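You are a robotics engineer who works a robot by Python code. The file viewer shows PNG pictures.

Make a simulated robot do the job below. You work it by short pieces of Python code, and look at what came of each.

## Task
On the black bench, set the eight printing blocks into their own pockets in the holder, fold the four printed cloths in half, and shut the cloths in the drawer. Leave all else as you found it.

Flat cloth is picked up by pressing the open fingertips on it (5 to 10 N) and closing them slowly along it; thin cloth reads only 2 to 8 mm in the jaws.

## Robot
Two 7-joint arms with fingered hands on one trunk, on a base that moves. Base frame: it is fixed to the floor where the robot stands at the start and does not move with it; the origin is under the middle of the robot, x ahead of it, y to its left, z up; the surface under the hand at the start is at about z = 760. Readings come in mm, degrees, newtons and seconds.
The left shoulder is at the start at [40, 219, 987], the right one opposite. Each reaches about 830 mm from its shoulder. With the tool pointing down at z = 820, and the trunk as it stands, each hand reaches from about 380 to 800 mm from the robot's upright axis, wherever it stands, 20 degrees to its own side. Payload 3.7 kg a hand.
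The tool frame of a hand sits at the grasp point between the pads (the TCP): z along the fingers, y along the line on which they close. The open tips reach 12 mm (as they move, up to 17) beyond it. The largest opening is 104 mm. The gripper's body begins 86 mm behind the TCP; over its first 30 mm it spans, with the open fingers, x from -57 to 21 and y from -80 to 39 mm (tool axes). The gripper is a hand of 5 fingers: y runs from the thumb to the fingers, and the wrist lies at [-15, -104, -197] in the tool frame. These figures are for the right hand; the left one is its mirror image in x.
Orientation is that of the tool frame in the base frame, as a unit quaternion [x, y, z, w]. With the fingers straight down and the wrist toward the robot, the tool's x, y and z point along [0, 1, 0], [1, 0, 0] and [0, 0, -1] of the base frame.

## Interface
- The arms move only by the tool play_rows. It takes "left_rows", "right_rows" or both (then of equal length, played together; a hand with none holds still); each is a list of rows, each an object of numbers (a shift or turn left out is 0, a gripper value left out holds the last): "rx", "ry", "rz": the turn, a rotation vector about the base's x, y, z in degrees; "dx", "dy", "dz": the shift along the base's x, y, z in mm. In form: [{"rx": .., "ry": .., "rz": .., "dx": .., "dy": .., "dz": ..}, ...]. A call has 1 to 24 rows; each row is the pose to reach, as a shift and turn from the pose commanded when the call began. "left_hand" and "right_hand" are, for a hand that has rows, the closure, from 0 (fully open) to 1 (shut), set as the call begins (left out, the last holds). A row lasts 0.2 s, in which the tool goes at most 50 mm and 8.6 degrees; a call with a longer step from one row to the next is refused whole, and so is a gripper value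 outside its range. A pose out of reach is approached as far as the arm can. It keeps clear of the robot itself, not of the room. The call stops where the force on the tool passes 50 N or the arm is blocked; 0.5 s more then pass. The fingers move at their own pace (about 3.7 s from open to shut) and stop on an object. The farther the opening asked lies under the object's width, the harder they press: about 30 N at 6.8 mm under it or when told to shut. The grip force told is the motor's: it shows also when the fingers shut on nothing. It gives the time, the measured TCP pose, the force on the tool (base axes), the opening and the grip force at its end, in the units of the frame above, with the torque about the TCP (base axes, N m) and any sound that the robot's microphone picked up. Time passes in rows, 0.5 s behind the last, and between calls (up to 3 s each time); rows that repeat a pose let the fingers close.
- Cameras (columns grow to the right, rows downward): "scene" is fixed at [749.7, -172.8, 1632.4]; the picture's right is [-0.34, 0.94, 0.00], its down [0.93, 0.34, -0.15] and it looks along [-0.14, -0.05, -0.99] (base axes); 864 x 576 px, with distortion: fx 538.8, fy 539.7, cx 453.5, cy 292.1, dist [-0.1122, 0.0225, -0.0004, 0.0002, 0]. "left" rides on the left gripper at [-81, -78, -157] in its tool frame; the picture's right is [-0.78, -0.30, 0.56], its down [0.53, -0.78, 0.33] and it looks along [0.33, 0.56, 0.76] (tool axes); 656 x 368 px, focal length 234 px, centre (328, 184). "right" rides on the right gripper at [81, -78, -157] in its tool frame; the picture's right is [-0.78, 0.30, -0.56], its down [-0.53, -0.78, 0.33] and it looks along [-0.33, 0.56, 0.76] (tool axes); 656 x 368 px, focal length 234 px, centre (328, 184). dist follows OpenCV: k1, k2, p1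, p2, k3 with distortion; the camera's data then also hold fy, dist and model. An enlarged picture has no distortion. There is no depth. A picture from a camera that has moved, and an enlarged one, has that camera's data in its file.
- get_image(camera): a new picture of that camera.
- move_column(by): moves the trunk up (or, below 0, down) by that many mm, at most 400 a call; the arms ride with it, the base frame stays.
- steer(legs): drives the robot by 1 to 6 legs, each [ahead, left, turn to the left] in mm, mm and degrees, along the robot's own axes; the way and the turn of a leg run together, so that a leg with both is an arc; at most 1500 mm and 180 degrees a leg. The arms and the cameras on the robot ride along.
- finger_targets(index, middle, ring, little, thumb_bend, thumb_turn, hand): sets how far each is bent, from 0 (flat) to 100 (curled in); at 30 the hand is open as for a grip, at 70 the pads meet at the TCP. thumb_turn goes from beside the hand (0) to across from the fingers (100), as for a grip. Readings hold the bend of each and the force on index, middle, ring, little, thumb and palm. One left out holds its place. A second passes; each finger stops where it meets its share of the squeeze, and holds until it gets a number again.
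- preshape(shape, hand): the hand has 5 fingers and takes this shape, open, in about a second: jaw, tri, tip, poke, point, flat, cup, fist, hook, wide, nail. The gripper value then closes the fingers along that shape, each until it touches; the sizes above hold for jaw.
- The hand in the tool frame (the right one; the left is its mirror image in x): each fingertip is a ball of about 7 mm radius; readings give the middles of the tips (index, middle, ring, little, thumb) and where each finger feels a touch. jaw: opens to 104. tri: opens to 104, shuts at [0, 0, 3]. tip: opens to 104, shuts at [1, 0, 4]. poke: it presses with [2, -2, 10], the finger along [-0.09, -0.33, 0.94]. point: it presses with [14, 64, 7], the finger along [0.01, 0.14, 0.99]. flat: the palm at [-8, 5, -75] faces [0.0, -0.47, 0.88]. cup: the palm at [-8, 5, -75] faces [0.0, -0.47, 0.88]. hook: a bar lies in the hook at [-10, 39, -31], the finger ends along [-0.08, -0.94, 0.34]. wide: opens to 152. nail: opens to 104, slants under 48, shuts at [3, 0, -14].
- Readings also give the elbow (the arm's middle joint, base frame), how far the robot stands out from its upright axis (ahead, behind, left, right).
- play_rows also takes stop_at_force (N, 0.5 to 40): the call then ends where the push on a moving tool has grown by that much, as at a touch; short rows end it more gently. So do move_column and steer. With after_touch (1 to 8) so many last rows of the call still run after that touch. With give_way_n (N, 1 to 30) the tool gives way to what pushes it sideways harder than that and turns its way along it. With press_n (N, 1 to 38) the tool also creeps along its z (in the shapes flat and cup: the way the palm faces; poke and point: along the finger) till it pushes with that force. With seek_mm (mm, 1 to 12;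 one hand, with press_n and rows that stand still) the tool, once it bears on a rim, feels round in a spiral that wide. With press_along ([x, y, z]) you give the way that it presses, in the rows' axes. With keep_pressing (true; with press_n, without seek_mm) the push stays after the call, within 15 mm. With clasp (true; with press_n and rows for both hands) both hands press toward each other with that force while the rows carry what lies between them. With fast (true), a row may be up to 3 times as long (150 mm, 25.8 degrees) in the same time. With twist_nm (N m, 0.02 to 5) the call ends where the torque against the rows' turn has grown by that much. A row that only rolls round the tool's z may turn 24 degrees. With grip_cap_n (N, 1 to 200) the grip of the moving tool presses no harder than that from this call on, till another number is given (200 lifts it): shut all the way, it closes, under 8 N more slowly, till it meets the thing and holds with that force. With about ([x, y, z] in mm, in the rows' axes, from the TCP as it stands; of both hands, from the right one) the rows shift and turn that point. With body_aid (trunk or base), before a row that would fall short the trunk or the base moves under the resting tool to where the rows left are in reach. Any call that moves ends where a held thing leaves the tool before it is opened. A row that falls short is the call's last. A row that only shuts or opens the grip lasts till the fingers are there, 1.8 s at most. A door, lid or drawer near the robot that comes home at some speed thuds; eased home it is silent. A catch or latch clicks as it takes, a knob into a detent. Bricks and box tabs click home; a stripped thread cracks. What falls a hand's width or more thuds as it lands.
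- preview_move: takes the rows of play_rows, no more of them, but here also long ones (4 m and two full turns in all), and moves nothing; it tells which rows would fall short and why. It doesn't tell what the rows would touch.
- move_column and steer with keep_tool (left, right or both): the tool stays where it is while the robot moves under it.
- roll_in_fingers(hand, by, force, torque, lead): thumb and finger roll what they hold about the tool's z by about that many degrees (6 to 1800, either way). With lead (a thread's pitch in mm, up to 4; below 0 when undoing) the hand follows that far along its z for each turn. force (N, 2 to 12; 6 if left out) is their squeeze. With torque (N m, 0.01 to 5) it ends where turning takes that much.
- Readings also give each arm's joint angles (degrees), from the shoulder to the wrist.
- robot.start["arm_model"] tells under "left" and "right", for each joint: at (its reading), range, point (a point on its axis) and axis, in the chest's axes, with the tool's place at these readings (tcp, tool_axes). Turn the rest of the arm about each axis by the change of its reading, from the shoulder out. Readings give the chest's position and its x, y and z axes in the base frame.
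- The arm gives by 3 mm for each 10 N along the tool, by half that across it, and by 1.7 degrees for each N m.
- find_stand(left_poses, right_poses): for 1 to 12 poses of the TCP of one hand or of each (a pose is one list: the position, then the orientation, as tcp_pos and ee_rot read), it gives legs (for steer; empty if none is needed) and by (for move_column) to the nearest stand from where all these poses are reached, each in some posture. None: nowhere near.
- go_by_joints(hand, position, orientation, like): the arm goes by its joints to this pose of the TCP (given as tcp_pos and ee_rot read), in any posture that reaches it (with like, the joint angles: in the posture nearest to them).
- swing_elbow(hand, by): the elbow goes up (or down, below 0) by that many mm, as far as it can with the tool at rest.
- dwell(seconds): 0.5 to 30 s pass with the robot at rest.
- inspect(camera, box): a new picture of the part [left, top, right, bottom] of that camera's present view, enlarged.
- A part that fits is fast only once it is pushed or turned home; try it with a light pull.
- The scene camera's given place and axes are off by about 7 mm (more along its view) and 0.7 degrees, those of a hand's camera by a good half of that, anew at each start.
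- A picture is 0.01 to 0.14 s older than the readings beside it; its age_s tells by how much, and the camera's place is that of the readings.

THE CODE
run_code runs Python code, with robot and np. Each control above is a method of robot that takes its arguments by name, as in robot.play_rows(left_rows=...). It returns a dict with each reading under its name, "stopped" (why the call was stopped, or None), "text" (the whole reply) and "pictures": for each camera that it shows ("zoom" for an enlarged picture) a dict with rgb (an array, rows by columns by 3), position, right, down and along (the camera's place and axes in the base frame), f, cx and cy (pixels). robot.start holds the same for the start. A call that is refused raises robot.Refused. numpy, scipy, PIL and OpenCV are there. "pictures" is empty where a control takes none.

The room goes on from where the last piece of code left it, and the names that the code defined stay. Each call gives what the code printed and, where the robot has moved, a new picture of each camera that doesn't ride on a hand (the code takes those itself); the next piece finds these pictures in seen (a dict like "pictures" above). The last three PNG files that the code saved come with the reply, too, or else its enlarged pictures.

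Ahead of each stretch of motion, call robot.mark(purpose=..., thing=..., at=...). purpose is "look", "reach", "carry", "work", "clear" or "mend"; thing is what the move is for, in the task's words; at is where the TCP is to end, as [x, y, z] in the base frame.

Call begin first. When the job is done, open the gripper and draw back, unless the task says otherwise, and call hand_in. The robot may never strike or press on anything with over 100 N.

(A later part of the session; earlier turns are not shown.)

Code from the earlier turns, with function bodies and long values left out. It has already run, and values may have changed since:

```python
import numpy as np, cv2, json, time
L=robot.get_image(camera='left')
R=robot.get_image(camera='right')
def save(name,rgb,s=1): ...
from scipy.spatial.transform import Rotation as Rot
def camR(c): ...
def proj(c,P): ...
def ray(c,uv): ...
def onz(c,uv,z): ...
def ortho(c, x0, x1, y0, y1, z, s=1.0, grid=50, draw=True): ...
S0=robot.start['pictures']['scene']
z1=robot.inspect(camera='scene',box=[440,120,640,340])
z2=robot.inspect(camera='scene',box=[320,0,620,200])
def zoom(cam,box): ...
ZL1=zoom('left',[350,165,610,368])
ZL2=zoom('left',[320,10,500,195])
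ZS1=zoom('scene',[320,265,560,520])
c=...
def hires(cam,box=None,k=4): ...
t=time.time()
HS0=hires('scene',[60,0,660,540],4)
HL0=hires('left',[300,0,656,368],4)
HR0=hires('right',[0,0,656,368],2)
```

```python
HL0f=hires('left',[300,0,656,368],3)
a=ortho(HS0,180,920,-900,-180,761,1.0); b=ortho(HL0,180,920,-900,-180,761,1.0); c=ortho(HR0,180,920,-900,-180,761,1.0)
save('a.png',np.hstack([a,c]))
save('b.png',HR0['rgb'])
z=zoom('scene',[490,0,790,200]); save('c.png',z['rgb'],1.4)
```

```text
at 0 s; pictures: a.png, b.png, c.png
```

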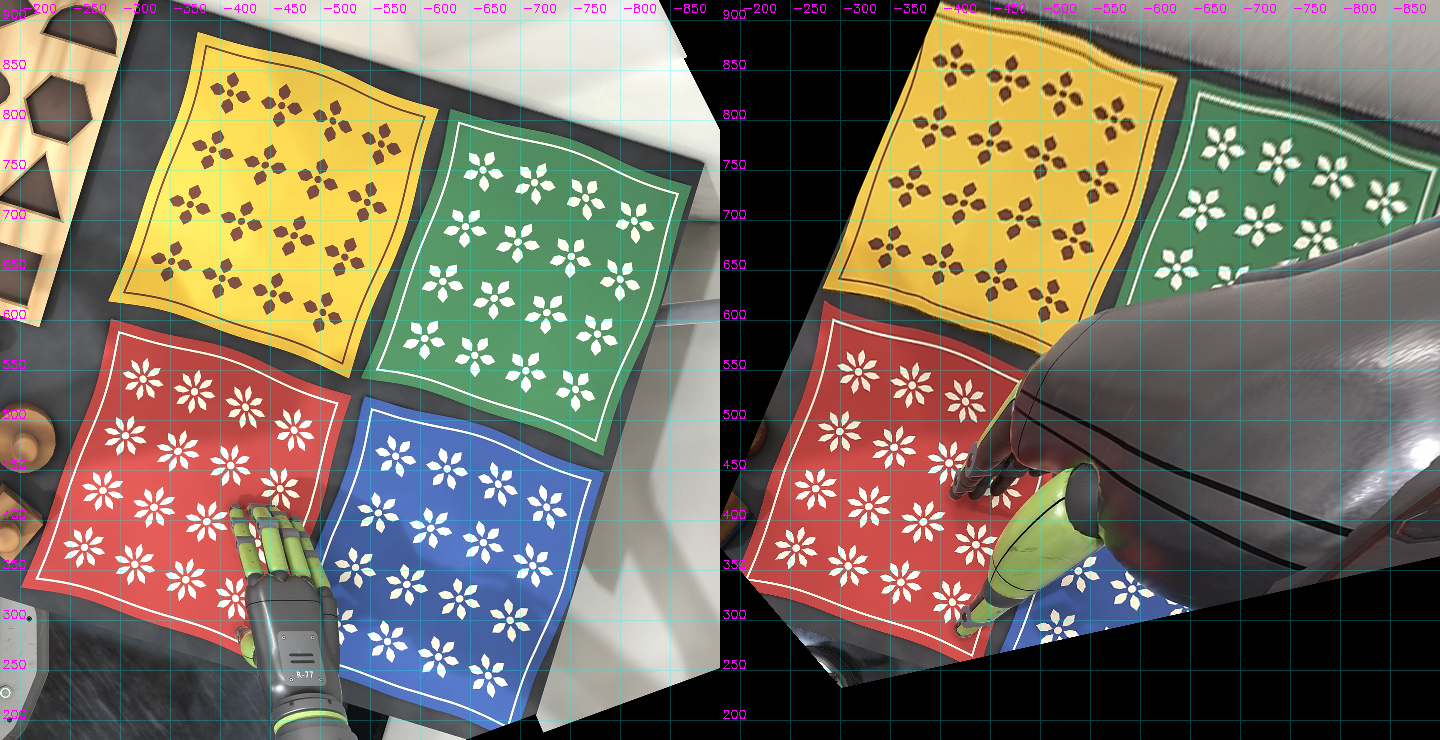

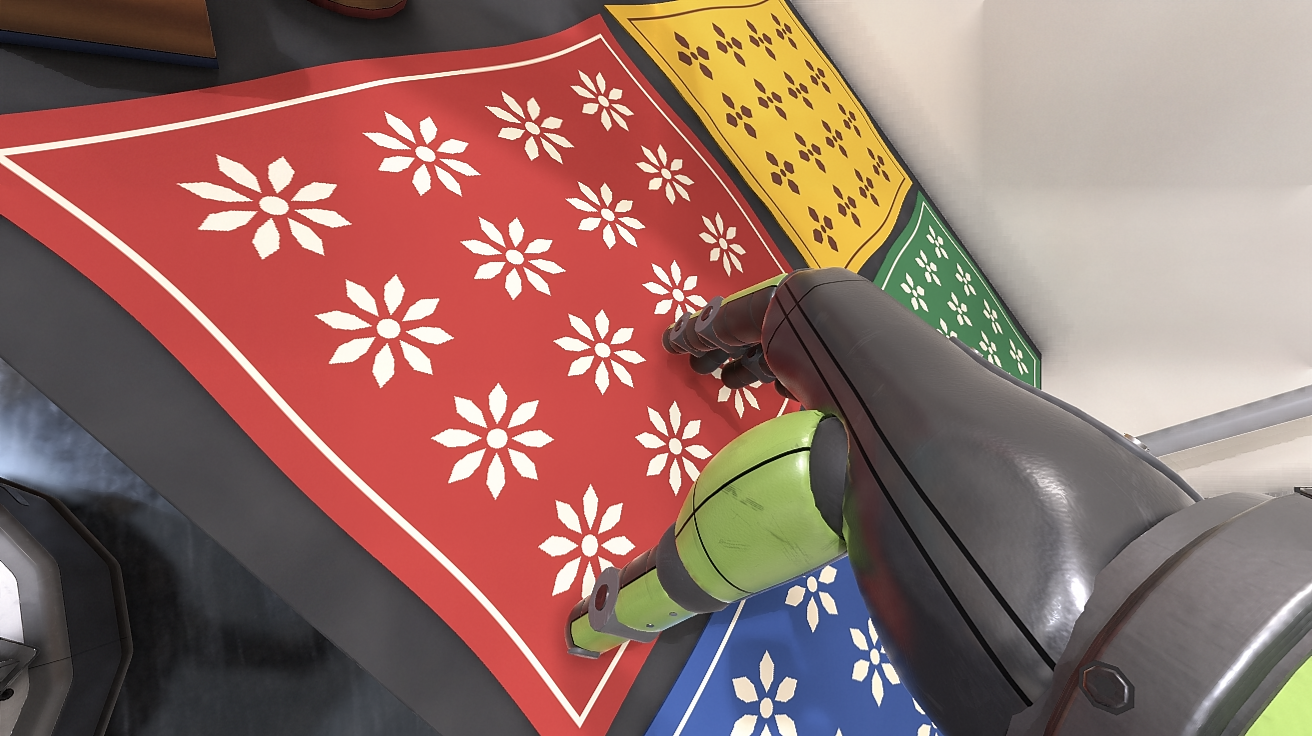

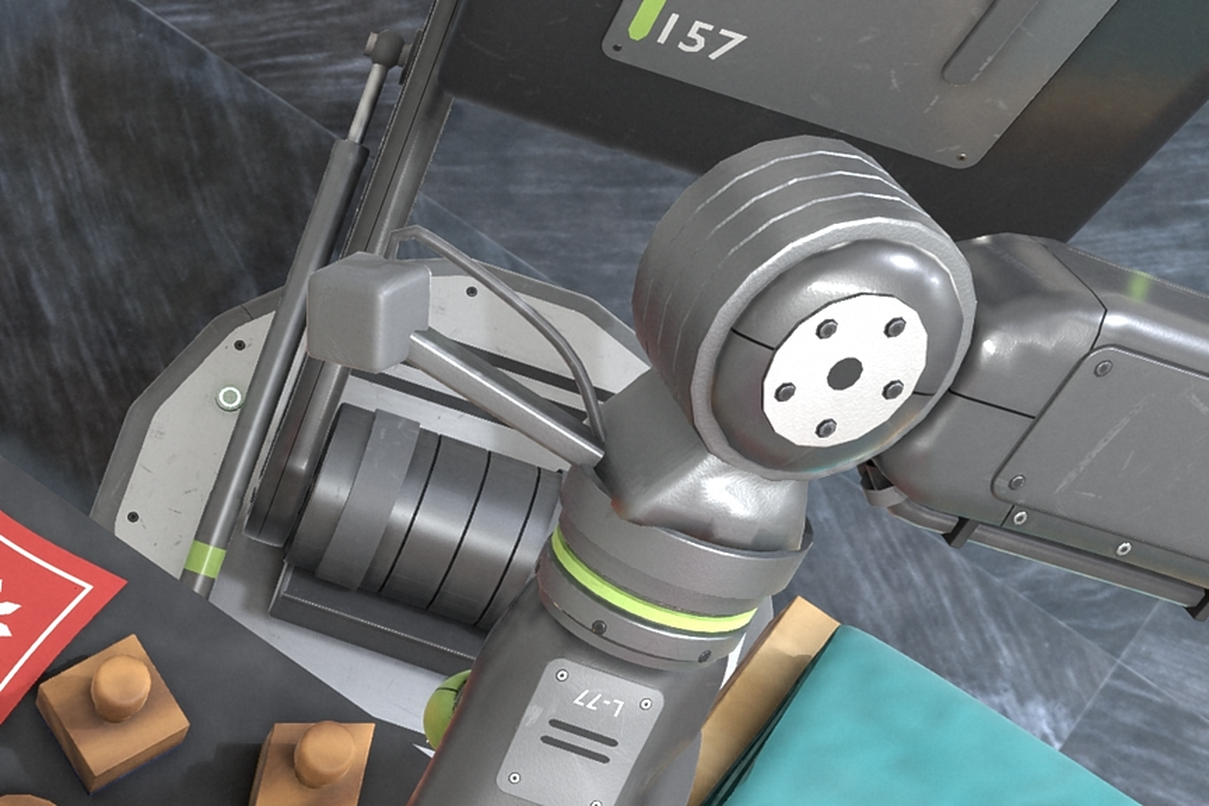

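```python
from scipy.optimize import least_squares
def corr(c,p):
    """p: shift (3, camera axes, mm), turn (3, camera axes, deg)"""
    o=dict(c); Rm=camR(c); U,_,Vt=np.linalg.svd(Rm); Rm=U@Vt
    o['position']=np.asarray(c['position'],float)+np.asarray(p[:3])@Rm
    R2=Rot.from_rotvec(np.radians(p[3:6])).as_matrix().T@Rm
    o['right'],o['down'],o['along']=R2
    return o
def gray(im): 
    g=cv2.cvtColor(im,cv2.COLOR_RGB2GRAY).astype(np.float32); return g
def match_plane(ca,cb,pts,z,zb=None,half=22,search=22,s=2,thr=0.75):
    out=[]
    if zb is None: zb=z
    for (x,y) in pts:
        A=ortho(ca,x-half,x+half,y-half,y+half,z,s,draw=False); B=ortho(cb,x-half-search,x+half+search,y-half-search,y+half+search,zb,s,draw=False)
        if (A.sum(2)==0).mean()>0.01: continue
        r=cv2.matchTemplate(cv2.GaussianBlur(gray(B),(0,0),1),cv2.GaussianBlur(gray(A),(0,0),1),cv2.TM_CCOEFF_NORMED)
        _,m,_,(u,v)=cv2.minMaxLoc(r)
        if m<thr or u in(0,r.shape[1]-1) or v in (0,r.shape[0]-1): continue
        du=0.5*(r[v,u-1]-r[v,u+1])/(r[v,u-1]-2*r[v,u]+r[v,u+1]); dv=0.5*(r[v-1,u]-r[v+1,u])/(r[v-1,u]-2*r[v,u]+r[v+1,u])
        xb=x+search-(v+dv)/s; yb=y+search-(u+du)/s
        out.append((x,y,xb,yb,m,proj(ca,[[x,y,z]])[0],proj(cb,[[xb,yb,zb]])[0]))
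    return out
px=[(230,93),(282,105),(333,121),(381,144),(212,149),(265,165),(318,179),(367,202),(190,204),(241,221),(294,236),(345,257),(171,261),(222,278),(273,294),(323,312),
(483,170),(534,182),(586,198),(634,221),(465,227),(518,242),(571,256),(620,279),(443,281),(494,298),(547,313),(597,334),(424,338),(474,355),(526,371),(575,389),
(143,379),(194,391),(246,407),(294,430),(125,436),(178,451),(230,465),(280,488),(103,490),(154,507),(207,521),(84,547),(135,564),(186,579),(235,598),
(395,456),(447,468),(498,484),(546,507),(378,512),(430,527),(483,542),(532,565),(355,567),(406,584),(459,598),(510,620),(387,641),(438,656),(488,675)]
FL=np.array([(920-v,-180-u) for u,v in px],float)
mR=match_plane(HS0,HR0,FL,761,768); mL=match_plane(HS0,HL0,FL,761,768)
for m in mR: print('R',np.round(m[:5],2))
for m in mL: print('L',np.round(m[:5],2))
save('a.png',ortho(HL0,570,990,-340,-30,782,3,grid=20))
```

```text
R [ 827.   -410.    831.83 -410.38    0.97]
R [ 815.   -462.    819.52 -463.32    0.97]
R [ 799.   -513.    804.22 -515.63    0.94]
R [ 776.   -561.    779.96 -564.32    0.97]
R [ 771.   -392.    773.33 -391.33    0.97]
R [ 755.   -445.    757.11 -445.07    0.98]
R [ 741.   -498.    743.67 -499.17    0.96]
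R [ 718.   -547.    719.53 -548.78    0.97]
R [ 716.   -370.    716.35 -368.35    0.98]
R [ 699.   -421.    700.12 -419.94    0.92]
R [ 684.   -474.    684.84 -473.82    0.95]
R [ 663.   -525.    663.61 -525.56    0.97]
R [ 659.   -351.    657.76 -348.53    0.99]
R [ 642.   -402.    641.09 -399.87    0.98]
R [ 626.   -453.    624.99 -451.42    0.99]
R [ 608.   -503.    606.48 -501.97    0.98]
R [ 750.   -663.    753.62 -669.05    0.94]
R [ 738.   -714.    741.43 -721.7     0.95]
R [ 722.   -766.    725.69 -775.83    0.94]
R [ 699.   -814.    701.43 -824.97    0.95]
R [ 693.   -645.    694.13 -649.06    0.96]
R [ 678.   -698.    679.03 -703.73    0.96]
R [ 664.   -751.    666.09 -759.19    0.9 ]
R [ 639.   -623.    638.11 -625.17    0.97]
R [ 541.   -323.    537.54 -319.13    0.99]
R [ 529.   -374.    525.29 -370.14    0.98]
R [ 513.   -426.    509.26 -422.33    0.98]
R [ 484.   -305.    479.83 -300.56    0.99]
R [ 469.   -358.    465.03 -353.37    0.97]
R [ 455.   -410.    450.5  -405.38    0.86]
R [ 430.   -283.    425.82 -278.08    0.99]
R [ 413.   -334.    408.26 -328.84    0.98]
R [ 399.   -387.    393.93 -381.63    0.99]
R [ 373.   -264.    368.62 -258.83    0.99]
R [ 356.   -315.    351.34 -309.33    0.99]
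R [ 341.   -366.    335.96 -359.96    0.99]
R [ 322.   -415.    316.68 -408.7     0.81]
R [ 353.   -535.    346.69 -529.66    0.79]
R [ 336.   -586.    329.25 -580.97    0.79]
R [ 279.   -567.    268.   -587.46    0.88]
R [ 264.   -618.    279.   -637.99    1.  ]
L [ 815.   -462.    797.49 -458.99    1.  ]
L [ 771.   -392.    771.25 -382.21    0.99]
L [ 741.   -498.    722.   -491.      0.97]
L [ 716.   -370.    716.71 -360.32    0.99]
L [ 699.   -421.    699.93 -410.44    0.99]
L [ 659.   -351.    660.27 -341.4     0.99]
L [ 642.   -402.    643.46 -391.41    0.99]
L [ 608.  -503.   623.  -499.5    1. ]
L [ 541.   -323.    543.8  -313.43    0.99]
L [ 513.   -426.    513.5  -405.49    0.92]
L [ 484.   -305.    487.66 -295.55    0.99]
L [ 469.   -358.    464.49 -363.49    1.  ]
L [ 430.   -283.    434.86 -273.76    0.82]
L [ 413.  -334.   405.  -315.5    1. ]
L [ 373.   -264.    362.53 -275.99    0.77]
at 0 s; pictures: a.png
```

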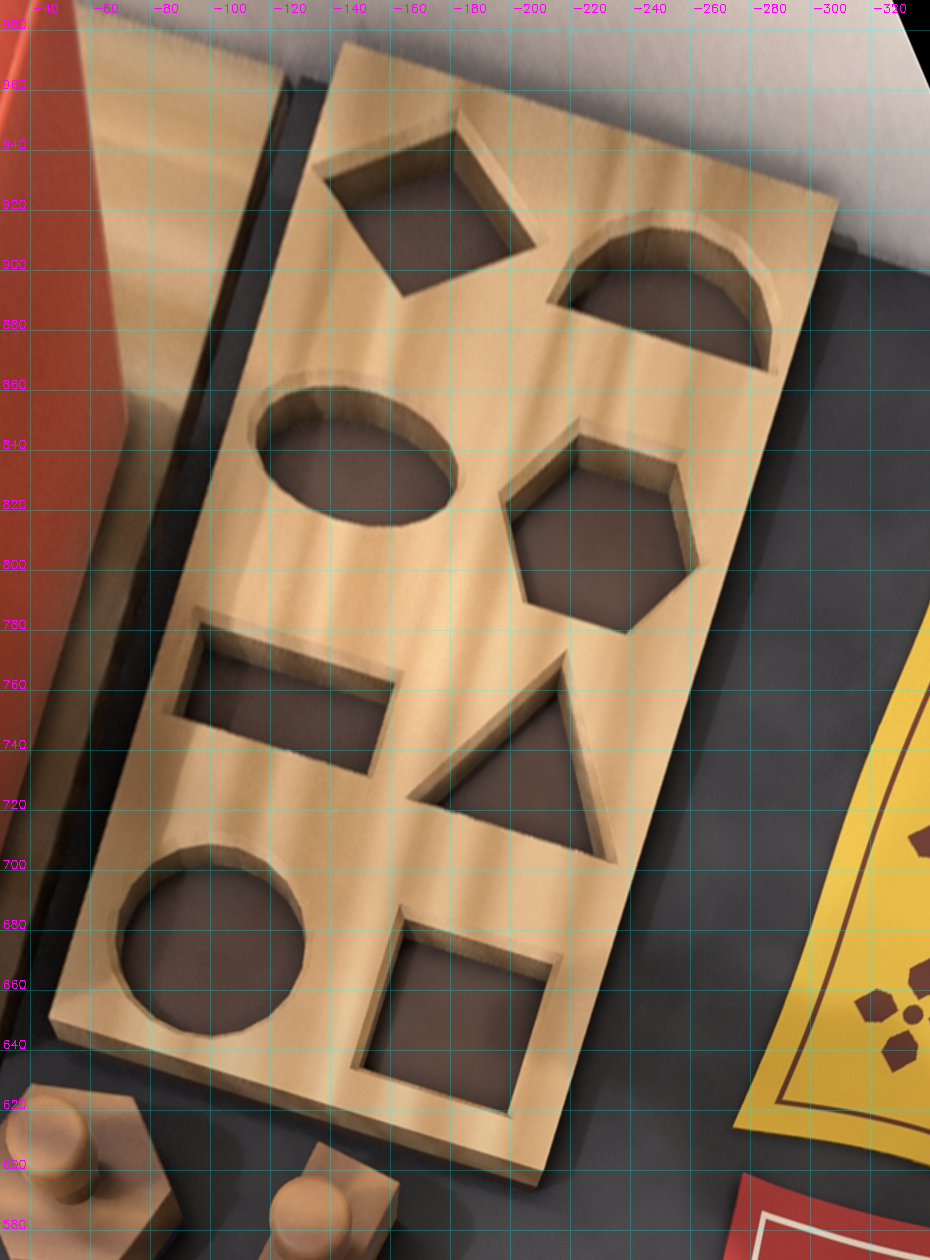

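```python
def o2uv(c,pts,x1,y1,z,s): 
    return proj(c,[[x1-v/s,y1-u/s,z] for u,v in pts])
obs=[] # (plane, {cam:uv})
for m in mR:
    if m[4]>0.9 and m[4]<0.995 and m[0]>330: obs.append(('c',{'S':m[5],'R':m[6]},(m[0],m[1])))
for m in mL:
    if 0.985<m[4]<0.998 and 8<m[3]-m[1]<12:
        for o in obs:
            if o[2]==(m[0],m[1]): o[1]['L']=m[6]
bs=[(274,152),(486,62),(537,185),(458,291),(325,276),(733,120),(836,173),(717,411),(611,357),(679,448),(695,737),(427,865),(598,799),(617,983),(894,777),(1046,906),(916,1058),(764,928)]
bl=[(239,108),(456,18),(508,143),(427,251),(291,236),(706,78),(813,133),(691,375),(582,319),(652,412),(671,710),(396,837),(572,772),(591,958),(871,746),(1025,879),(892,1033),(738,901)]
for a,b in zip(o2uv(HS0,bs,630,40,780,4),o2uv(HL0,bl,630,40,780,4)): obs.append(('b',{'S':a,'L':b},None))
hs=[(363,61),(860,212),(565,1183),(67,1031)]; hl=[(345,41),(839,198),(544,1170),(48,1016)]
for a,b in zip(o2uv(HS0,hs,990,-30,775,3),o2uv(HL0,hl,990,-30,782,3)): obs.append(('h',{'S':a,'L':b},None))
cams={'S':HS0,'L':HL0,'R':HR0}
def res(p,show=False):
    cc={k:corr(cams[k],p[6*i:6*i+6]) for i,k in enumerate('SLR')}
    zz=dict(c=p[18],b=p[19],h=p[20]); r=[]
    for pl,d,_ in obs:
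        P={k:onz(cc[k],uv,zz[pl])[0] for k,uv in d.items()}
        for k in d:
            if k!='S':
                e=(P[k]-P['S'])[:2]; r+=list(e/(0.5 if pl!='c' else 0.5+np.linalg.norm(P[k]-cc[k]['position'])**2/4e5))
                if show: print(pl,k,np.round(P['S'],1),np.round(e,2))
    r+=list(p[0:3]/np.array([4,4,7]))+list(p[3:6]/0.45)
    for i in (6,12): r+=list(p[i:i+3]/3.2)+list(p[i+3:i+6]/0.35)
    return np.array(r)
sol=least_squares(res,np.r_[np.zeros(18),765,787,782],loss='soft_l1')
print(np.round(sol.x,2)); res(sol.x,True)
print(np.sqrt(np.diag(np.linalg.inv(sol.jac.T@sol.jac))).round(2))
```

```text
[ 1.1600e+00 -1.7000e-01 -4.0000e-02  1.0000e-01  2.0000e-01  3.1000e-01
 -2.4000e-01  1.6300e+00 -2.6800e+00 -1.1000e-01  6.5000e-01  2.1000e-01
  7.8000e-01 -1.1700e+00  4.7500e+00 -2.0000e-02 -5.8000e-01 -1.3000e-01
  7.6504e+02  7.9152e+02  7.8264e+02]
c R [ 822.4 -406.5  765. ] [0.02 0.02]
c R [ 810.2 -458.1  765. ] [-0.31  0.04]
c R [ 794.  -508.7  765. ] [ 0.5  -0.23]
c R [ 770.8 -556.3  765. ] [-0.2  -0.01]
c R [ 766.8 -388.3  765. ] [-0.25  0.02]
c L [ 766.8 -388.3  765. ] [-0.05  0.03]
c R [ 750.6 -440.9  765. ] [-0.33  0.03]
c R [ 736.4 -493.5  765. ] [ 0.32 -0.13]
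c R [ 713.2 -542.1  765. ] [-0.29  0.06]
c R [ 712.2 -366.1  765. ] [-0.33  0.01]
c L [ 712.2 -366.1  765. ] [-0.07  0.05]
c R [ 695.  -416.8  765. ] [ 0.62 -0.05]
c L [ 695.  -416.8  765. ] [ 0.24 -0.14]
c R [ 679.8 -469.4  765. ] [ 0.53 -0.2 ]
c R [ 658.6 -520.   765. ] [ 0.71 -0.22]
c R [ 655.6 -346.9  765. ] [-0.3  -0.03]
c L [ 655.6 -346.9  765. ] [-0.08  0.07]
c R [ 638.4 -397.6  765. ] [ 0.25 -0.01]
c L [ 638.4 -397.6  765. ] [ 0.11 -0.03]
c R [ 622.2 -448.2  765. ] [ 0.4  -0.05]
c R [ 604.  -497.9  765. ] [ 0.24 -0.03]
c R [ 744.4 -657.5  765. ] [-0.26  0.05]
c R [ 732.1 -708.1  765. ] [-0.29  0.05]
c R [ 715.9 -759.7  765. ] [ 0.29 -0.31]
c R [ 692.8 -807.3  765. ] [-0.2   0.01]
c R [ 687.8 -639.4  765. ] [-0.33  0.14]
c R [ 672.6 -692.   765. ] [-0.12 -0.04]
c R [ 634.2 -617.3  765. ] [-0.34  0.19]
c R [ 538.2 -318.4  765. ] [-0.18 -0.03]
c L [ 538.2 -318.4  765. ] [0.02 0.11]
c R [ 526.  -369.1  765. ] [-0.23  0.07]
c R [ 509.8 -420.8  765. ] [0.06 0.09]
c R [ 481.5 -300.2  765. ] [-0.23 -0.03]
c L [ 481.5 -300.2  765. ] [0.02 0.15]
c R [ 466.3 -352.9  765. ] [0.27 0.09]
c R [ 427.8 -278.   765. ] [0.08 0.02]
c R [ 410.6 -328.7  765. ] [-0.14 -0.01]
c R [ 396.4 -381.4  765. ] [-0.1   0.09]
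c R [ 371.1 -258.8  765. ] [-0.06 -0.08]
c R [ 353.8 -309.5  765. ] [ 0.01 -0.01]
c R [ 338.6 -360.2  765. ] [0.03 0.07]
b L [592.1 -26.7 791.5] [ 0.22 -0.13]
b L [614.  -79.2 791.5] [-0.19 -0.17]
b L [583.6 -91.6 791.5] [ 0.11 -0.11]
b L [557.5 -72.  791.5] [ 0.21 -0.01]
b L [561.4 -39.1 791.5] [ 0.05 -0.01]
b L [ 599.4 -140.1  791.5] [-0.13  0.37]
b L [ 586.2 -165.4  791.5] [-0.24 -0.12]
b L [ 527.5 -135.7  791.5] [0.   0.05]
b L [ 541.  -109.6  791.5] [0.16 0.29]
b L [ 518.5 -126.3  791.5] [0.18 0.12]
b L [ 447.  -129.8  791.5] [-0.65 -0.52]
b L [415.7 -63.4 791.5] [0.17 0.04]
b L [ 431.8 -105.8  791.5] [-0.38 -0.43]
b L [ 386.3 -110.2  791.5] [-0.14 -0.33]
b L [ 436.9 -178.9  791.5] [ 0.47 -0.02]
b L [ 404.8 -216.2  791.5] [-0.05 -0.06]
b L [ 367.4 -183.9  791.5] [0.   0.22]
b L [ 399.7 -146.6  791.5] [0.1  0.22]
h L [ 965.  -149.8  782.6] [-0.02 -0.25]
h L [ 914.1 -313.6  782.6] [0.11 0.17]
h L [ 594.  -214.4  782.6] [-0.17  0.08]
h L [645.1 -50.  782.6] [0.03 0.38]
[3.02 3.31 5.47 0.2  0.16 0.25 2.42 2.37 3.03 0.16 0.16 0.2  2.5  2.98
 3.53 0.15 0.11 0.19 4.34 4.2  4.26]
at 0 s; pictures: none, as the robot has not moved
```

```python
pS,pL,pR=sol.x[0:6].copy(),sol.x[6:12].copy(),sol.x[12:18].copy()
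CS0,CL0,CR0=corr(HS0,pS),corr(HL0,pL),corr(HR0,pR)
ZT,ZB,ZH=764.0,791.5,782.6
save('a.png',ortho(CL0,350,640,-240,50,ZB,4,draw=False))
save('b.png',ortho(CS0,580,980,-330,-30,ZH,4,draw=False))
zb=corr(z,pS)
pts=np.array([(92,513),(128,410),(215,315),(281,287),(427,259),(590,295),(632,330)])/1.4
for zz in (100,200,250,300,350):
    P=onz(zb,pts,zz); print(zz,P[:,:2].round(0).tolist(),np.linalg.norm(P[:,:2],axis=1).round(0))
pr=np.array([(0,478),(58,505),(120,565),(133,650),(108,736)])
for zz in (100,200,250,300,350):
    P=onz(CR0,pr,zz); print(zz,P[:,:2].round(0).tolist(),np.linalg.norm(P[:,:2],axis=1).round(0))
g=HR0['rgb'][300:736,0:500].astype(np.float32)/255
save('c.png',(g**0.5*255),2)
```

```text
100 [[-36.0, -261.0], [-134.0, -262.0], [-241.0, -220.0], [-285.0, -175.0], [-352.0, -66.0], [-368.0, 75.0], [-349.0, 118.0]] [263. 294. 327. 335. 358. 375. 368.]
200 [[15.0, -255.0], [-76.0, -256.0], [-177.0, -217.0], [-218.0, -175.0], [-280.0, -73.0], [-295.0, 59.0], [-277.0, 99.0]] [255. 267. 280. 279. 290. 301. 294.]
250 [[41.0, -252.0], [-48.0, -253.0], [-145.0, -215.0], [-184.0, -175.0], [-245.0, -76.0], [-258.0, 51.0], [-241.0, 89.0]] [255. 258. 259. 254. 256. 263. 257.]
300 [[66.0, -249.0], [-19.0, -250.0], [-112.0, -214.0], [-150.0, -175.0], [-209.0, -80.0], [-222.0, 43.0], [-206.0, 80.0]] [258. 251. 242. 231. 223. 226. 221.]
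350 [[92.0, -246.0], [10.0, -247.0], [-80.0, -212.0], [-116.0, -175.0], [-173.0, -83.0], [-185.0, 35.0], [-170.0, 71.0]] [263. 248. 227. 210. 192. 189. 184.]
100 [[256.0, -6.0], [251.0, -64.0], [218.0, -152.0], [149.0, -220.0], [77.0, -254.0]] [256. 259. 265. 266. 266.]
200 [[259.0, -46.0], [255.0, -96.0], [225.0, -174.0], [165.0, -233.0], [102.0, -264.0]] [263. 272. 285. 286. 283.]
250 [[260.0, -65.0], [256.0, -113.0], [229.0, -185.0], [173.0, -240.0], [114.0, -269.0]] [269. 280. 294. 296. 292.]
300 [[262.0, -85.0], [258.0, -129.0], [233.0, -196.0], [181.0, -247.0], [126.0, -274.0]] [275. 289. 304. 306. 301.]
350 [[264.0, -105.0], [260.0, -145.0], [237.0, -207.0], [189.0, -254.0], [138.0, -278.0]] [284. 298. 314. 317. 311.]
at 0 s; pictures: a.png, b.png, c.png
```

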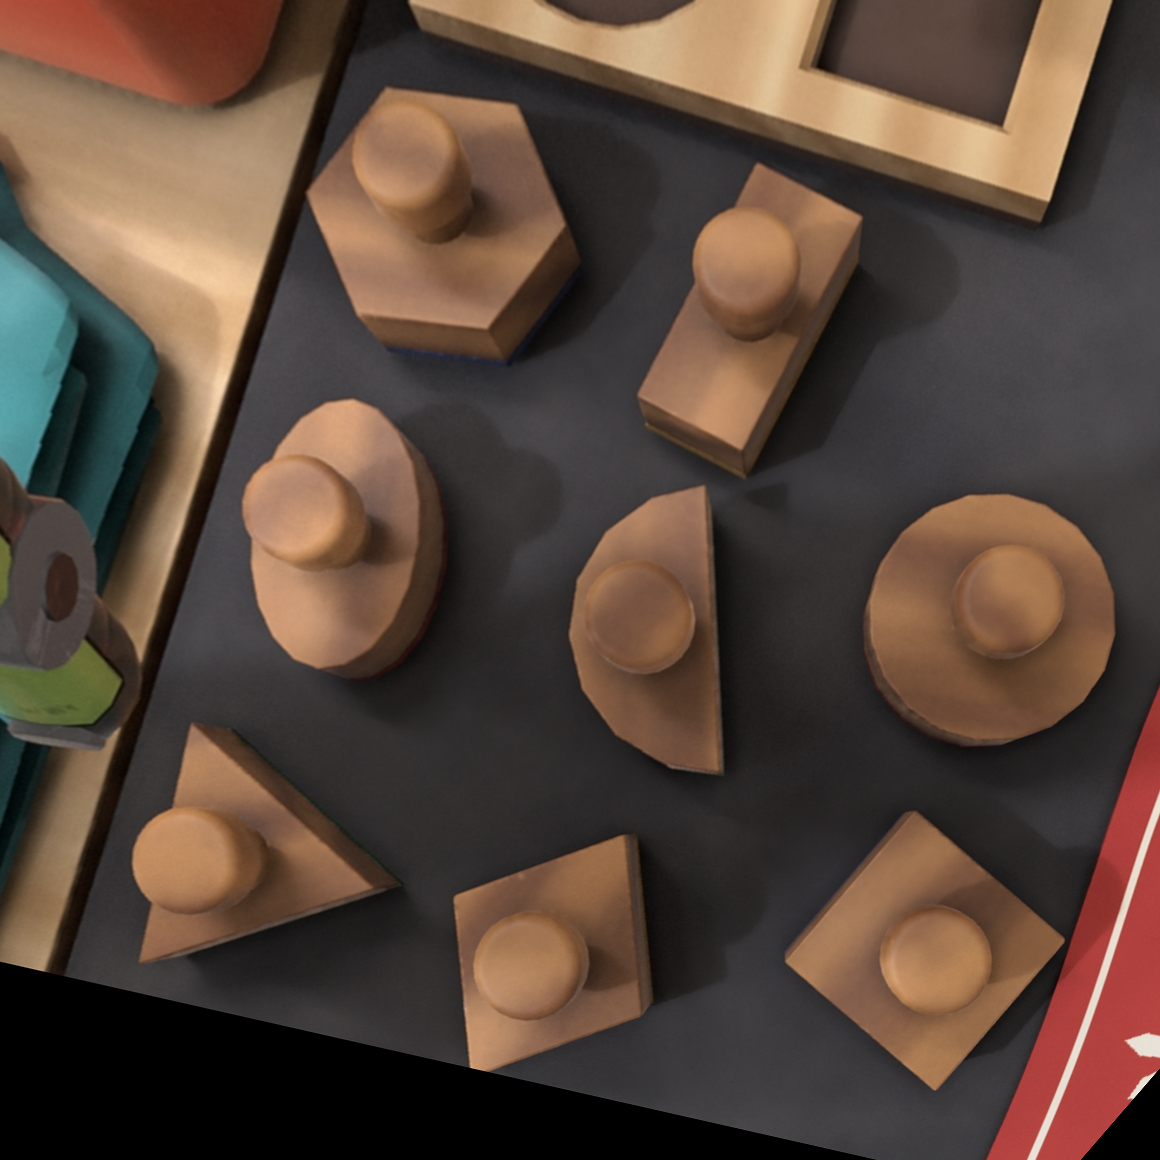

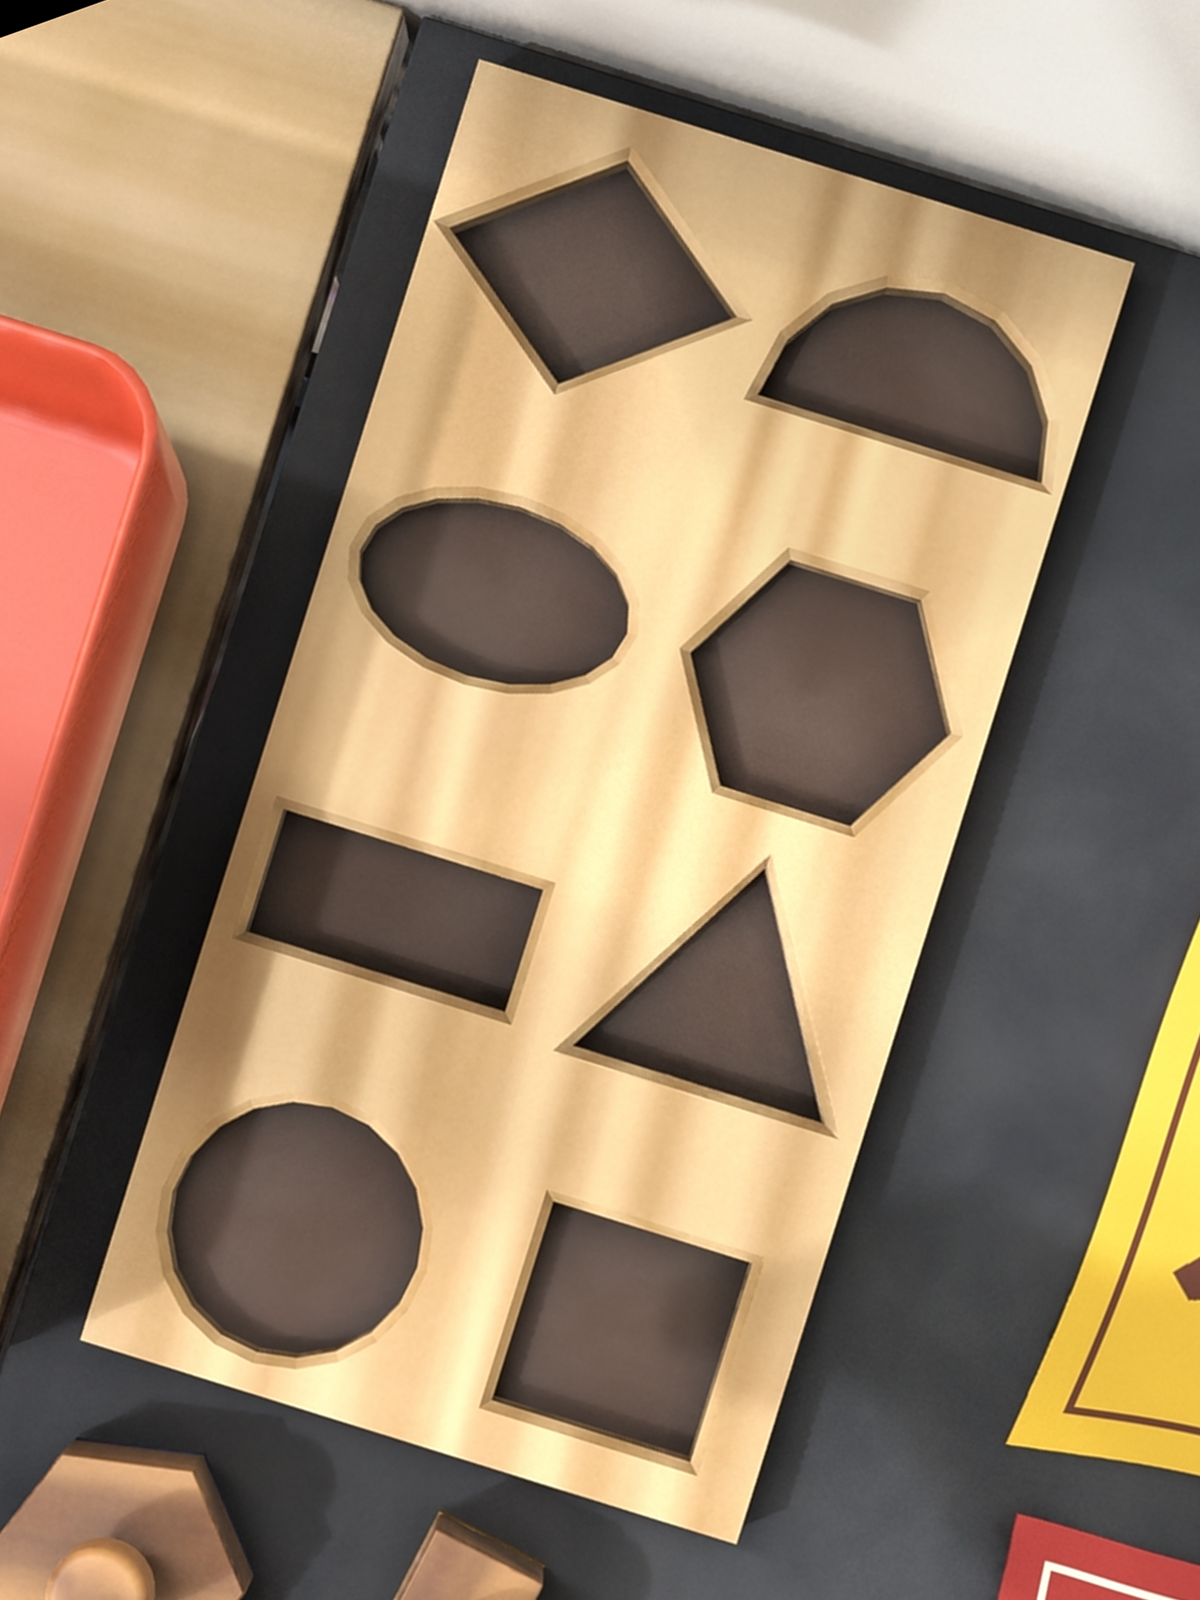

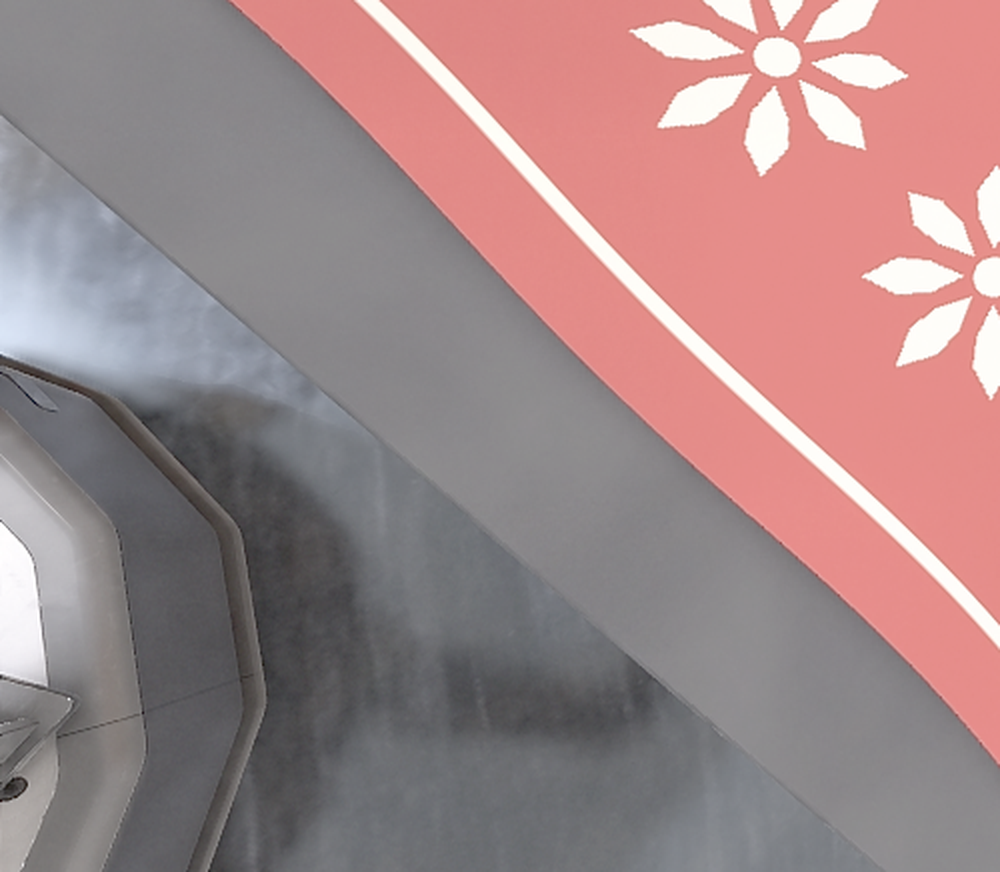

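```python
def bl_(p): p=np.array(p,float); return np.c_[640-p[:,1]/4,50-p[:,0]/4]
def pk_(p): p=np.array(p,float); return np.c_[980-p[:,1]/4,-30-p[:,0]/4]
BP=dict(hex=bl_([(386,87),(517,104),(567,225),(489,331),(358,315),(307,192)]),rect=bl_([(757,163),(862,217),(744,451),(638,398)]),
 semi=bl_([(706,486),(723,775)]),dia=bl_([(454,897),(627,834),(644,1015),(471,1078)]),sq=bl_([(914,811),(1065,941),(935,1090),(785,961)]),tri=bl_([(191,723),(374,886),(139,963)]))
PP=dict(dia=pk_([(435,222),(630,149),(751,320),(556,394)]),semi=pk_([(745,399),(1050,493)]),hex=pk_([(788,548),(928,592),(961,736),(853,836),(713,792),(681,649)]),
 rect=pk_([(279,798),(554,882),(511,1024),(236,938)]),tri=pk_([(769,856),(837,1137),(555,1050)]),sq=pk_([(548,1191),(762,1257),(695,1474),(480,1407)]),H=pk_([(479,59),(1135,263),(737,1544),(80,1339)]))
for D in (BP,PP):
    for k,P in D.items():
        c=P.mean(0); e=np.roll(P,-1,0)-P
        print(k,c.round(1),'r',np.linalg.norm(P-c,axis=1).round(1),'ang',np.degrees(np.arctan2(*(P-c).T[::-1])).round(1),'side',np.linalg.norm(e,axis=1).round(1))
Hc=PP['H'].mean(0); HY=-17.28
def R2(a): a=np.radians(a); return np.array([[np.cos(a),-np.sin(a)],[np.sin(a),np.cos(a)]])
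for k,P in PP.items(): print(k,((P.mean(0)-Hc)@R2(HY)).round(1))
print(((pk_([(494,590),(294,1232)])-Hc)@R2(HY)).round(1))
# knob tops
for nm,a,b in [('hex',(393,187),(407,157)),('rect',(720,287),(746,262)),('semi',(616,632),(637,615)),('dia',(512,972),(528,966)),('sq',(906,963),(936,962)),('circ',(975,616),(1010,597))]:
    ua=o2uv(HS0,[a],630,40,780,4); ub=o2uv(CL0,[b],640,50,ZB,4)
    da,db=ray(CS0,ua)[0],ray(CL0,ub)[0]; A=np.c_[da,-db]; t=np.linalg.lstsq(A,CL0['position']-CS0['position'],rcond=None)[0]
    print(nm,(CS0['position']+da*t[0]).round(1),(CL0['position']+db*t[1]).round(1))
```

```text
hex [587.8 -59.3] r [33.1 33.  32.7 33.1 33.1 32.9] ang [  22.8  -37.2  -97.  -157.   143.2   82.6] side [33.  32.7 32.9 33.  33.3 32.9]
rect [ 563.2 -137.6] r [36.1 35.9 36.  36.1] ang [ -2.7 -51.1 177.5 129. ] side [29.5 65.5 29.6 65.9]
semi [ 482.4 -128.6] r [36.2 36.2] ang [   3.4 -176.6] side [72.4 72.4]
dia [401.  -87.2] r [28.  36.2 28.  36.2] ang [  58.2  -32.6 -121.8  147.4] side [46.  45.4 46.  45.4]
sq [ 402.3 -181.2] r [35.  35.1 34.9 35. ] ang [   4.4  -86.  -175.8   94.2] side [49.8 49.4 49.5 49.5]
tri [425.7  -8.7] r [35.3 35.6 35.6] ang [  18.  -101.6  137.8] side [61.3 61.8 61.4]
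dia [ 912.2 -178.2] r [41.4 31.9 41.3 32.1] ang [  72.7  -16.8 -107.1  163.2] side [52.1 52.4 52.1 52.6]
semi [ 868.5 -254.4] r [39.9 39.9] ang [  72.9 -107.1] side [79.8 79.8]
hex [ 807.  -235.2] r [37.  36.7 36.8 36.9 36.7 36.5] ang [  12.8  -47.  -107.3 -167.3  132.8   72.8] side [36.7 36.9 36.8 36.7 36.6 36.8]
rect [ 752.4 -128.8] r [40.4 40.4 40.6 40.3] ang [  45.9  -79.8 -134.4   99.8] side [71.9 37.1 72.  36.6]
tri [ 726.4 -210.1] r [41.4 42.3 42.3] ang [ -17.1 -136.4  102.2] side [72.3 73.8 72.2]
sq [ 646.9 -185.3] r [39.8 39.9 39.9 40. ] ang [  27.4  -61.9 -152.5  117.9] side [56.  56.8 56.3 56.6]
H [ 779.7 -181.9] r [188.3 188.4 188.5 188.4] ang [   9.8  -44.4 -170.1  135.5] side [171.7 335.4 172.1 335.2]
dia [125.4  42.9]
semi [106.3 -42.8]
hex [ 41.9 -42.7]
rect [-41.9  42.7]
tri [-42.5 -42.7]
sq [-125.8  -42.7]
H [0. 0.]
[[  42.    42.8]
 [-126.1   42.9]]
hex [588.4 -59.6 817.4] [588.2 -58.8 817.6]
rect [ 564.  -137.7  817.3] [ 564.  -137.2  817.3]
semi [ 482.1 -112.5  819. ] [ 482.1 -112.1  819. ]
dia [401.3 -87.2 819.9] [401.3 -87.2 819.9]
sq [ 402.  -181.3  817.4] [ 402.  -181.1  817.4]
circ [ 485.9 -198.2  820.3] [ 486.  -197.8  820.3]
at 0 s; pictures: none, as the robot has not moved
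```

```python
AM=robot.start['arm_model']
def fk_chest(side,q,full=False):
    m=AM[side]; T=np.eye(4); pts=[];axs=[]
    for i in range(7):
        a=np.array(m['axis'][i]); a=a/np.linalg.norm(a); p=np.array(m['point'][i])
        pts.append(T[:3,:3]@p+T[:3,3]); axs.append(T[:3,:3]@a)
        th=np.radians(q[i]-m['at'][i]); K=np.array([[0,-a[2],a[1]],[a[2],0,-a[0]],[-a[1],a[0],0]]); Rm=np.eye(3)+np.sin(th)*K+(1-np.cos(th))*K@K
        Ti=np.eye(4); Ti[:3,:3]=Rm; Ti[:3,3]=p-Rm@p; T=T@Ti
    pos=T[:3,:3]@np.array(m['tcp'])+T[:3,3]; Rm=T[:3,:3]@np.array(m['tool_axes']).T
    return (pos,Rm,np.array(pts),np.array(axs)) if full else (pos,Rm)
R_DOWN=np.array([[0,1,0],[1,0,0],[0,0,-1]],float)
def Rz(a): return Rot.from_euler('z',a,degrees=True).as_matrix()
def Ry(a): return Rot.from_euler('y',a,degrees=True).as_matrix()
def Rx(a): return Rot.from_euler('x',a,degrees=True).as_matrix()
def ori(yaw,pitch=0,roll=0):
    # pitch>0: fingers point forward (wrist lower); roll about the closing line
    return Rz(yaw)@Ry(-pitch)@Rx(roll)@R_DOWN
def quat(Rm): return Rot.from_matrix(Rm).as_quat().tolist()
def ik(side,pos,Rm,stand,q0=None,it=60,margin=4):
    # stand=(x,y,heading,chest z)
    Rb=Rz(stand[2]); p=Rb.T@(np.array(pos,float)-np.array([stand[0],stand[1],stand[3]])); Rt=Rb.T@Rm
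    rg=np.array(AM[side]['range']); q=np.array(q0 if q0 is not None else AM[side]['at'],float)
    for i in range(it):
        a,b,pts,axs=fk_chest(side,q,True)
        e=np.r_[p-a,200*Rot.from_matrix(Rt@b.T).as_rotvec()]
        if np.linalg.norm(e)<0.3: break
        J=np.vstack([np.cross(axs,a-pts).T,200*axs.T]); free=np.ones(7,bool)
        for k in range(3):
            Jf=J*free; dq=np.degrees(Jf.T@np.linalg.solve(Jf@Jf.T+400*np.eye(6),e))
            bad=((q+dq<rg[:,0]+margin)|(q+dq>rg[:,1]-margin))&free&((q<=rg[:,0]+margin+1e-6)|(q>=rg[:,1]-margin-1e-6))
            if not bad.any(): break
            free&=~bad
        dq*=min(1,20/np.abs(dq).max()); q=np.clip(q+dq,rg[:,0]+margin,rg[:,1]-margin)
    return q,np.linalg.norm(e)
for s in ('left','right'):
    a,b,pts,axs=fk_chest(s,AM[s]['at'],True); print(s,np.linalg.norm(np.diff(pts,axis=0),axis=1).round(1), (b.T@(pts[5]-a)).round(1),(b.T@(pts[6]-a)).round(1),(b.T@axs[6]).round(2))
for p in ([912,-178,805],[885,-257,805]):
  for yaw in (-60,-17,30):
    print(p,yaw,robot.find_stand(right_poses=[p+quat(ori(yaw))])['text'][:300])
```

```text
left [ 68.5  95.2 222.9  95.9 199.   55. ] [  15.  -104.5 -197.3] [  15.   -71.4 -153.3] [ 0.  -0.6 -0.8]
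right [ 68.6  95.  223.   95.8 199.1  55. ] [ -15.  -104.5 -197.3] [ -15.   -71.4 -153.3] [-0.   0.6  0.8]
[912, -178, 805] -60 legs: [[375.0, -75.0, 0.0]]
by: 100.0
[912, -178, 805] -17 legs: [[300.0, -75.0, 0.0]]
by: 100.0
[912, -178, 805] 30 legs: [[375.0, -75.0, 0.0]]
by: 100.0
[885, -257, 805] -60 legs: [[375.0, -75.0, 0.0]]
by: 100.0
[885, -257, 805] -17 legs: [[225.0, -75.0, 0.0], [0.0, 0.0, 15.0]]
by: 0.0
[885, -257, 805] 30 legs: [[225.0, -75.0, 0.0], [0.0, 0.0, 15.0]]
by: 0.0
at 0 s; pictures: scene
```

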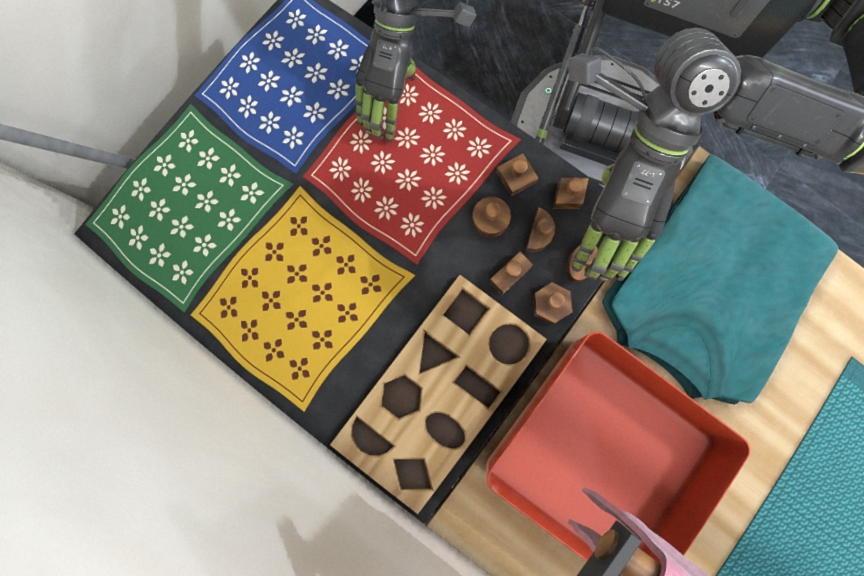

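```python
z1=zoom('left',[345,180,455,242]); z2=zoom('left',[0,0,330,300]); z3=zoom('scene',[520,440,760,576])
save('a.png',z1['rgb'],1.5); save('b.png',z2['rgb'],1.5); save('c.png',z3['rgb'],1.2)
BY=-17.28; nv=np.array([np.cos(np.radians(BY)),np.sin(np.radians(BY))]); lv=np.array([-nv[1],nv[0]])
POCK={k:Hc+R2(HY)@np.array(v) for k,v in dict(dia=(125.7,42.8),semi=(106.3+16.2+3.3,-42.8),hex=(41.9,-42.8),oval=(41.9,42.8),rect=(-41.9,42.8),tri=(-42.1,-42.8),sq=(-125.8,-42.8),circ=(-125.8,42.8)).items()}
BLK=dict(hex=(587.9,-59.3),rect=(563.3,-137.6),semi=(481.6,-112.3),dia=(401.1,-87.2),sq=(402.2,-181.2),tri=(425.7,-8.7),circ=(485.8,-198.0),oval=(506.6,-33.7))
ROT=dict(sq=23.4,hex=-10.1,rect=-80.4,tri=-35.4,dia=-74.7,semi=-110.7,oval=-101.6,circ=0)
print({k:v.round(1) for k,v in POCK.items()})
def sw_dist(side,pos,Rm,stand):
    w=np.array(pos)+Rm@np.array([15 if side=='left' else -15,-104.5,-197.3])
    sh=np.array([stand[0],stand[1],stand[3]])+Rz(stand[2])@np.array([39.2,219 if side=='left' else -219,0])
    return np.linalg.norm(w-sh)
for stand in [(76,-24,0,986),(76,-24,15,986),(90,20,15,986),(100,60,25,986),(110,90,35,986)]:
    print(stand, 'n',round(nv@np.array(stand[:2])))
    for k in ('dia','semi','oval','hex'):
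        print('  ',k,[[int(sw_dist('right',list(POCK[k])+[815],ori(y,p),stand)) for y in (-30,-15,0,15,30)] for p in (0,15)])
```

```text
{'dia': array([ 912.4, -178.4]), 'semi': array([ 887.1, -260.2]), 'hex': array([ 807. , -235.3]), 'oval': array([ 832.4, -153.5]), 'rect': array([ 752.4, -128.6]), 'tri': array([ 726.8, -210.3]), 'sq': array([ 646.9, -185.4]), 'circ': array([ 672.3, -103.7])}
(76, -24, 0, 986) n 80
   dia [[707, 697, 694, 701, 714], [670, 652, 647, 654, 673]]
   semi [[674, 667, 668, 677, 694], [634, 621, 620, 632, 656]]
   oval [[632, 621, 617, 622, 635], [597, 577, 570, 575, 593]]
   hex [[596, 587, 587, 596, 612], [557, 542, 539, 550, 573]]
(76, -24, 15, 986) n 80
   dia [[650, 640, 638, 645, 659], [612, 595, 590, 599, 619]]
   semi [[619, 612, 614, 624, 641], [578, 565, 566, 580, 605]]
   oval [[575, 564, 560, 566, 579], [539, 520, 513, 519, 538]]
   hex [[539, 532, 533, 542, 559], [500, 486, 485, 497, 521]]
(90, 20, 15, 986) n 80
   dia [[631, 623, 624, 632, 648], [592, 577, 576, 587, 609]]
   semi [[606, 601, 605, 617, 636], [563, 554, 558, 575, 602]]
   oval [[554, 545, 544, 551, 566], [516, 500, 496, 505, 527]]
   hex [[525, 519, 523, 534, 553], [483, 472, 475, 491, 518]]
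(100, 60, 25, 986) n 78
   dia [[587, 581, 584, 595, 614], [545, 534, 537, 552, 578]]
   semi [[570, 568, 575, 590, 611], [525, 520, 529, 550, 581]]
   oval [[507, 500, 502, 513, 530], [466, 453, 454, 469, 495]]
   hex [[487, 485, 492, 506, 527], [442, 437, 445, 466, 497]]
(110, 90, 35, 986) n 78
   dia [[552, 549, 555, 569, 589], [507, 501, 508, 528, 557]]
   semi [[544, 545, 556, 573, 595], [497, 498, 511, 536, 570]]
   oval [[469, 466, 472, 485, 505], [426, 418, 425, 444, 474]]
   hex [[460, 462, 472, 490, 513], [413, 414, 428, 454, 488]]
at 0 s; pictures: a.png, b.png, c.png
```

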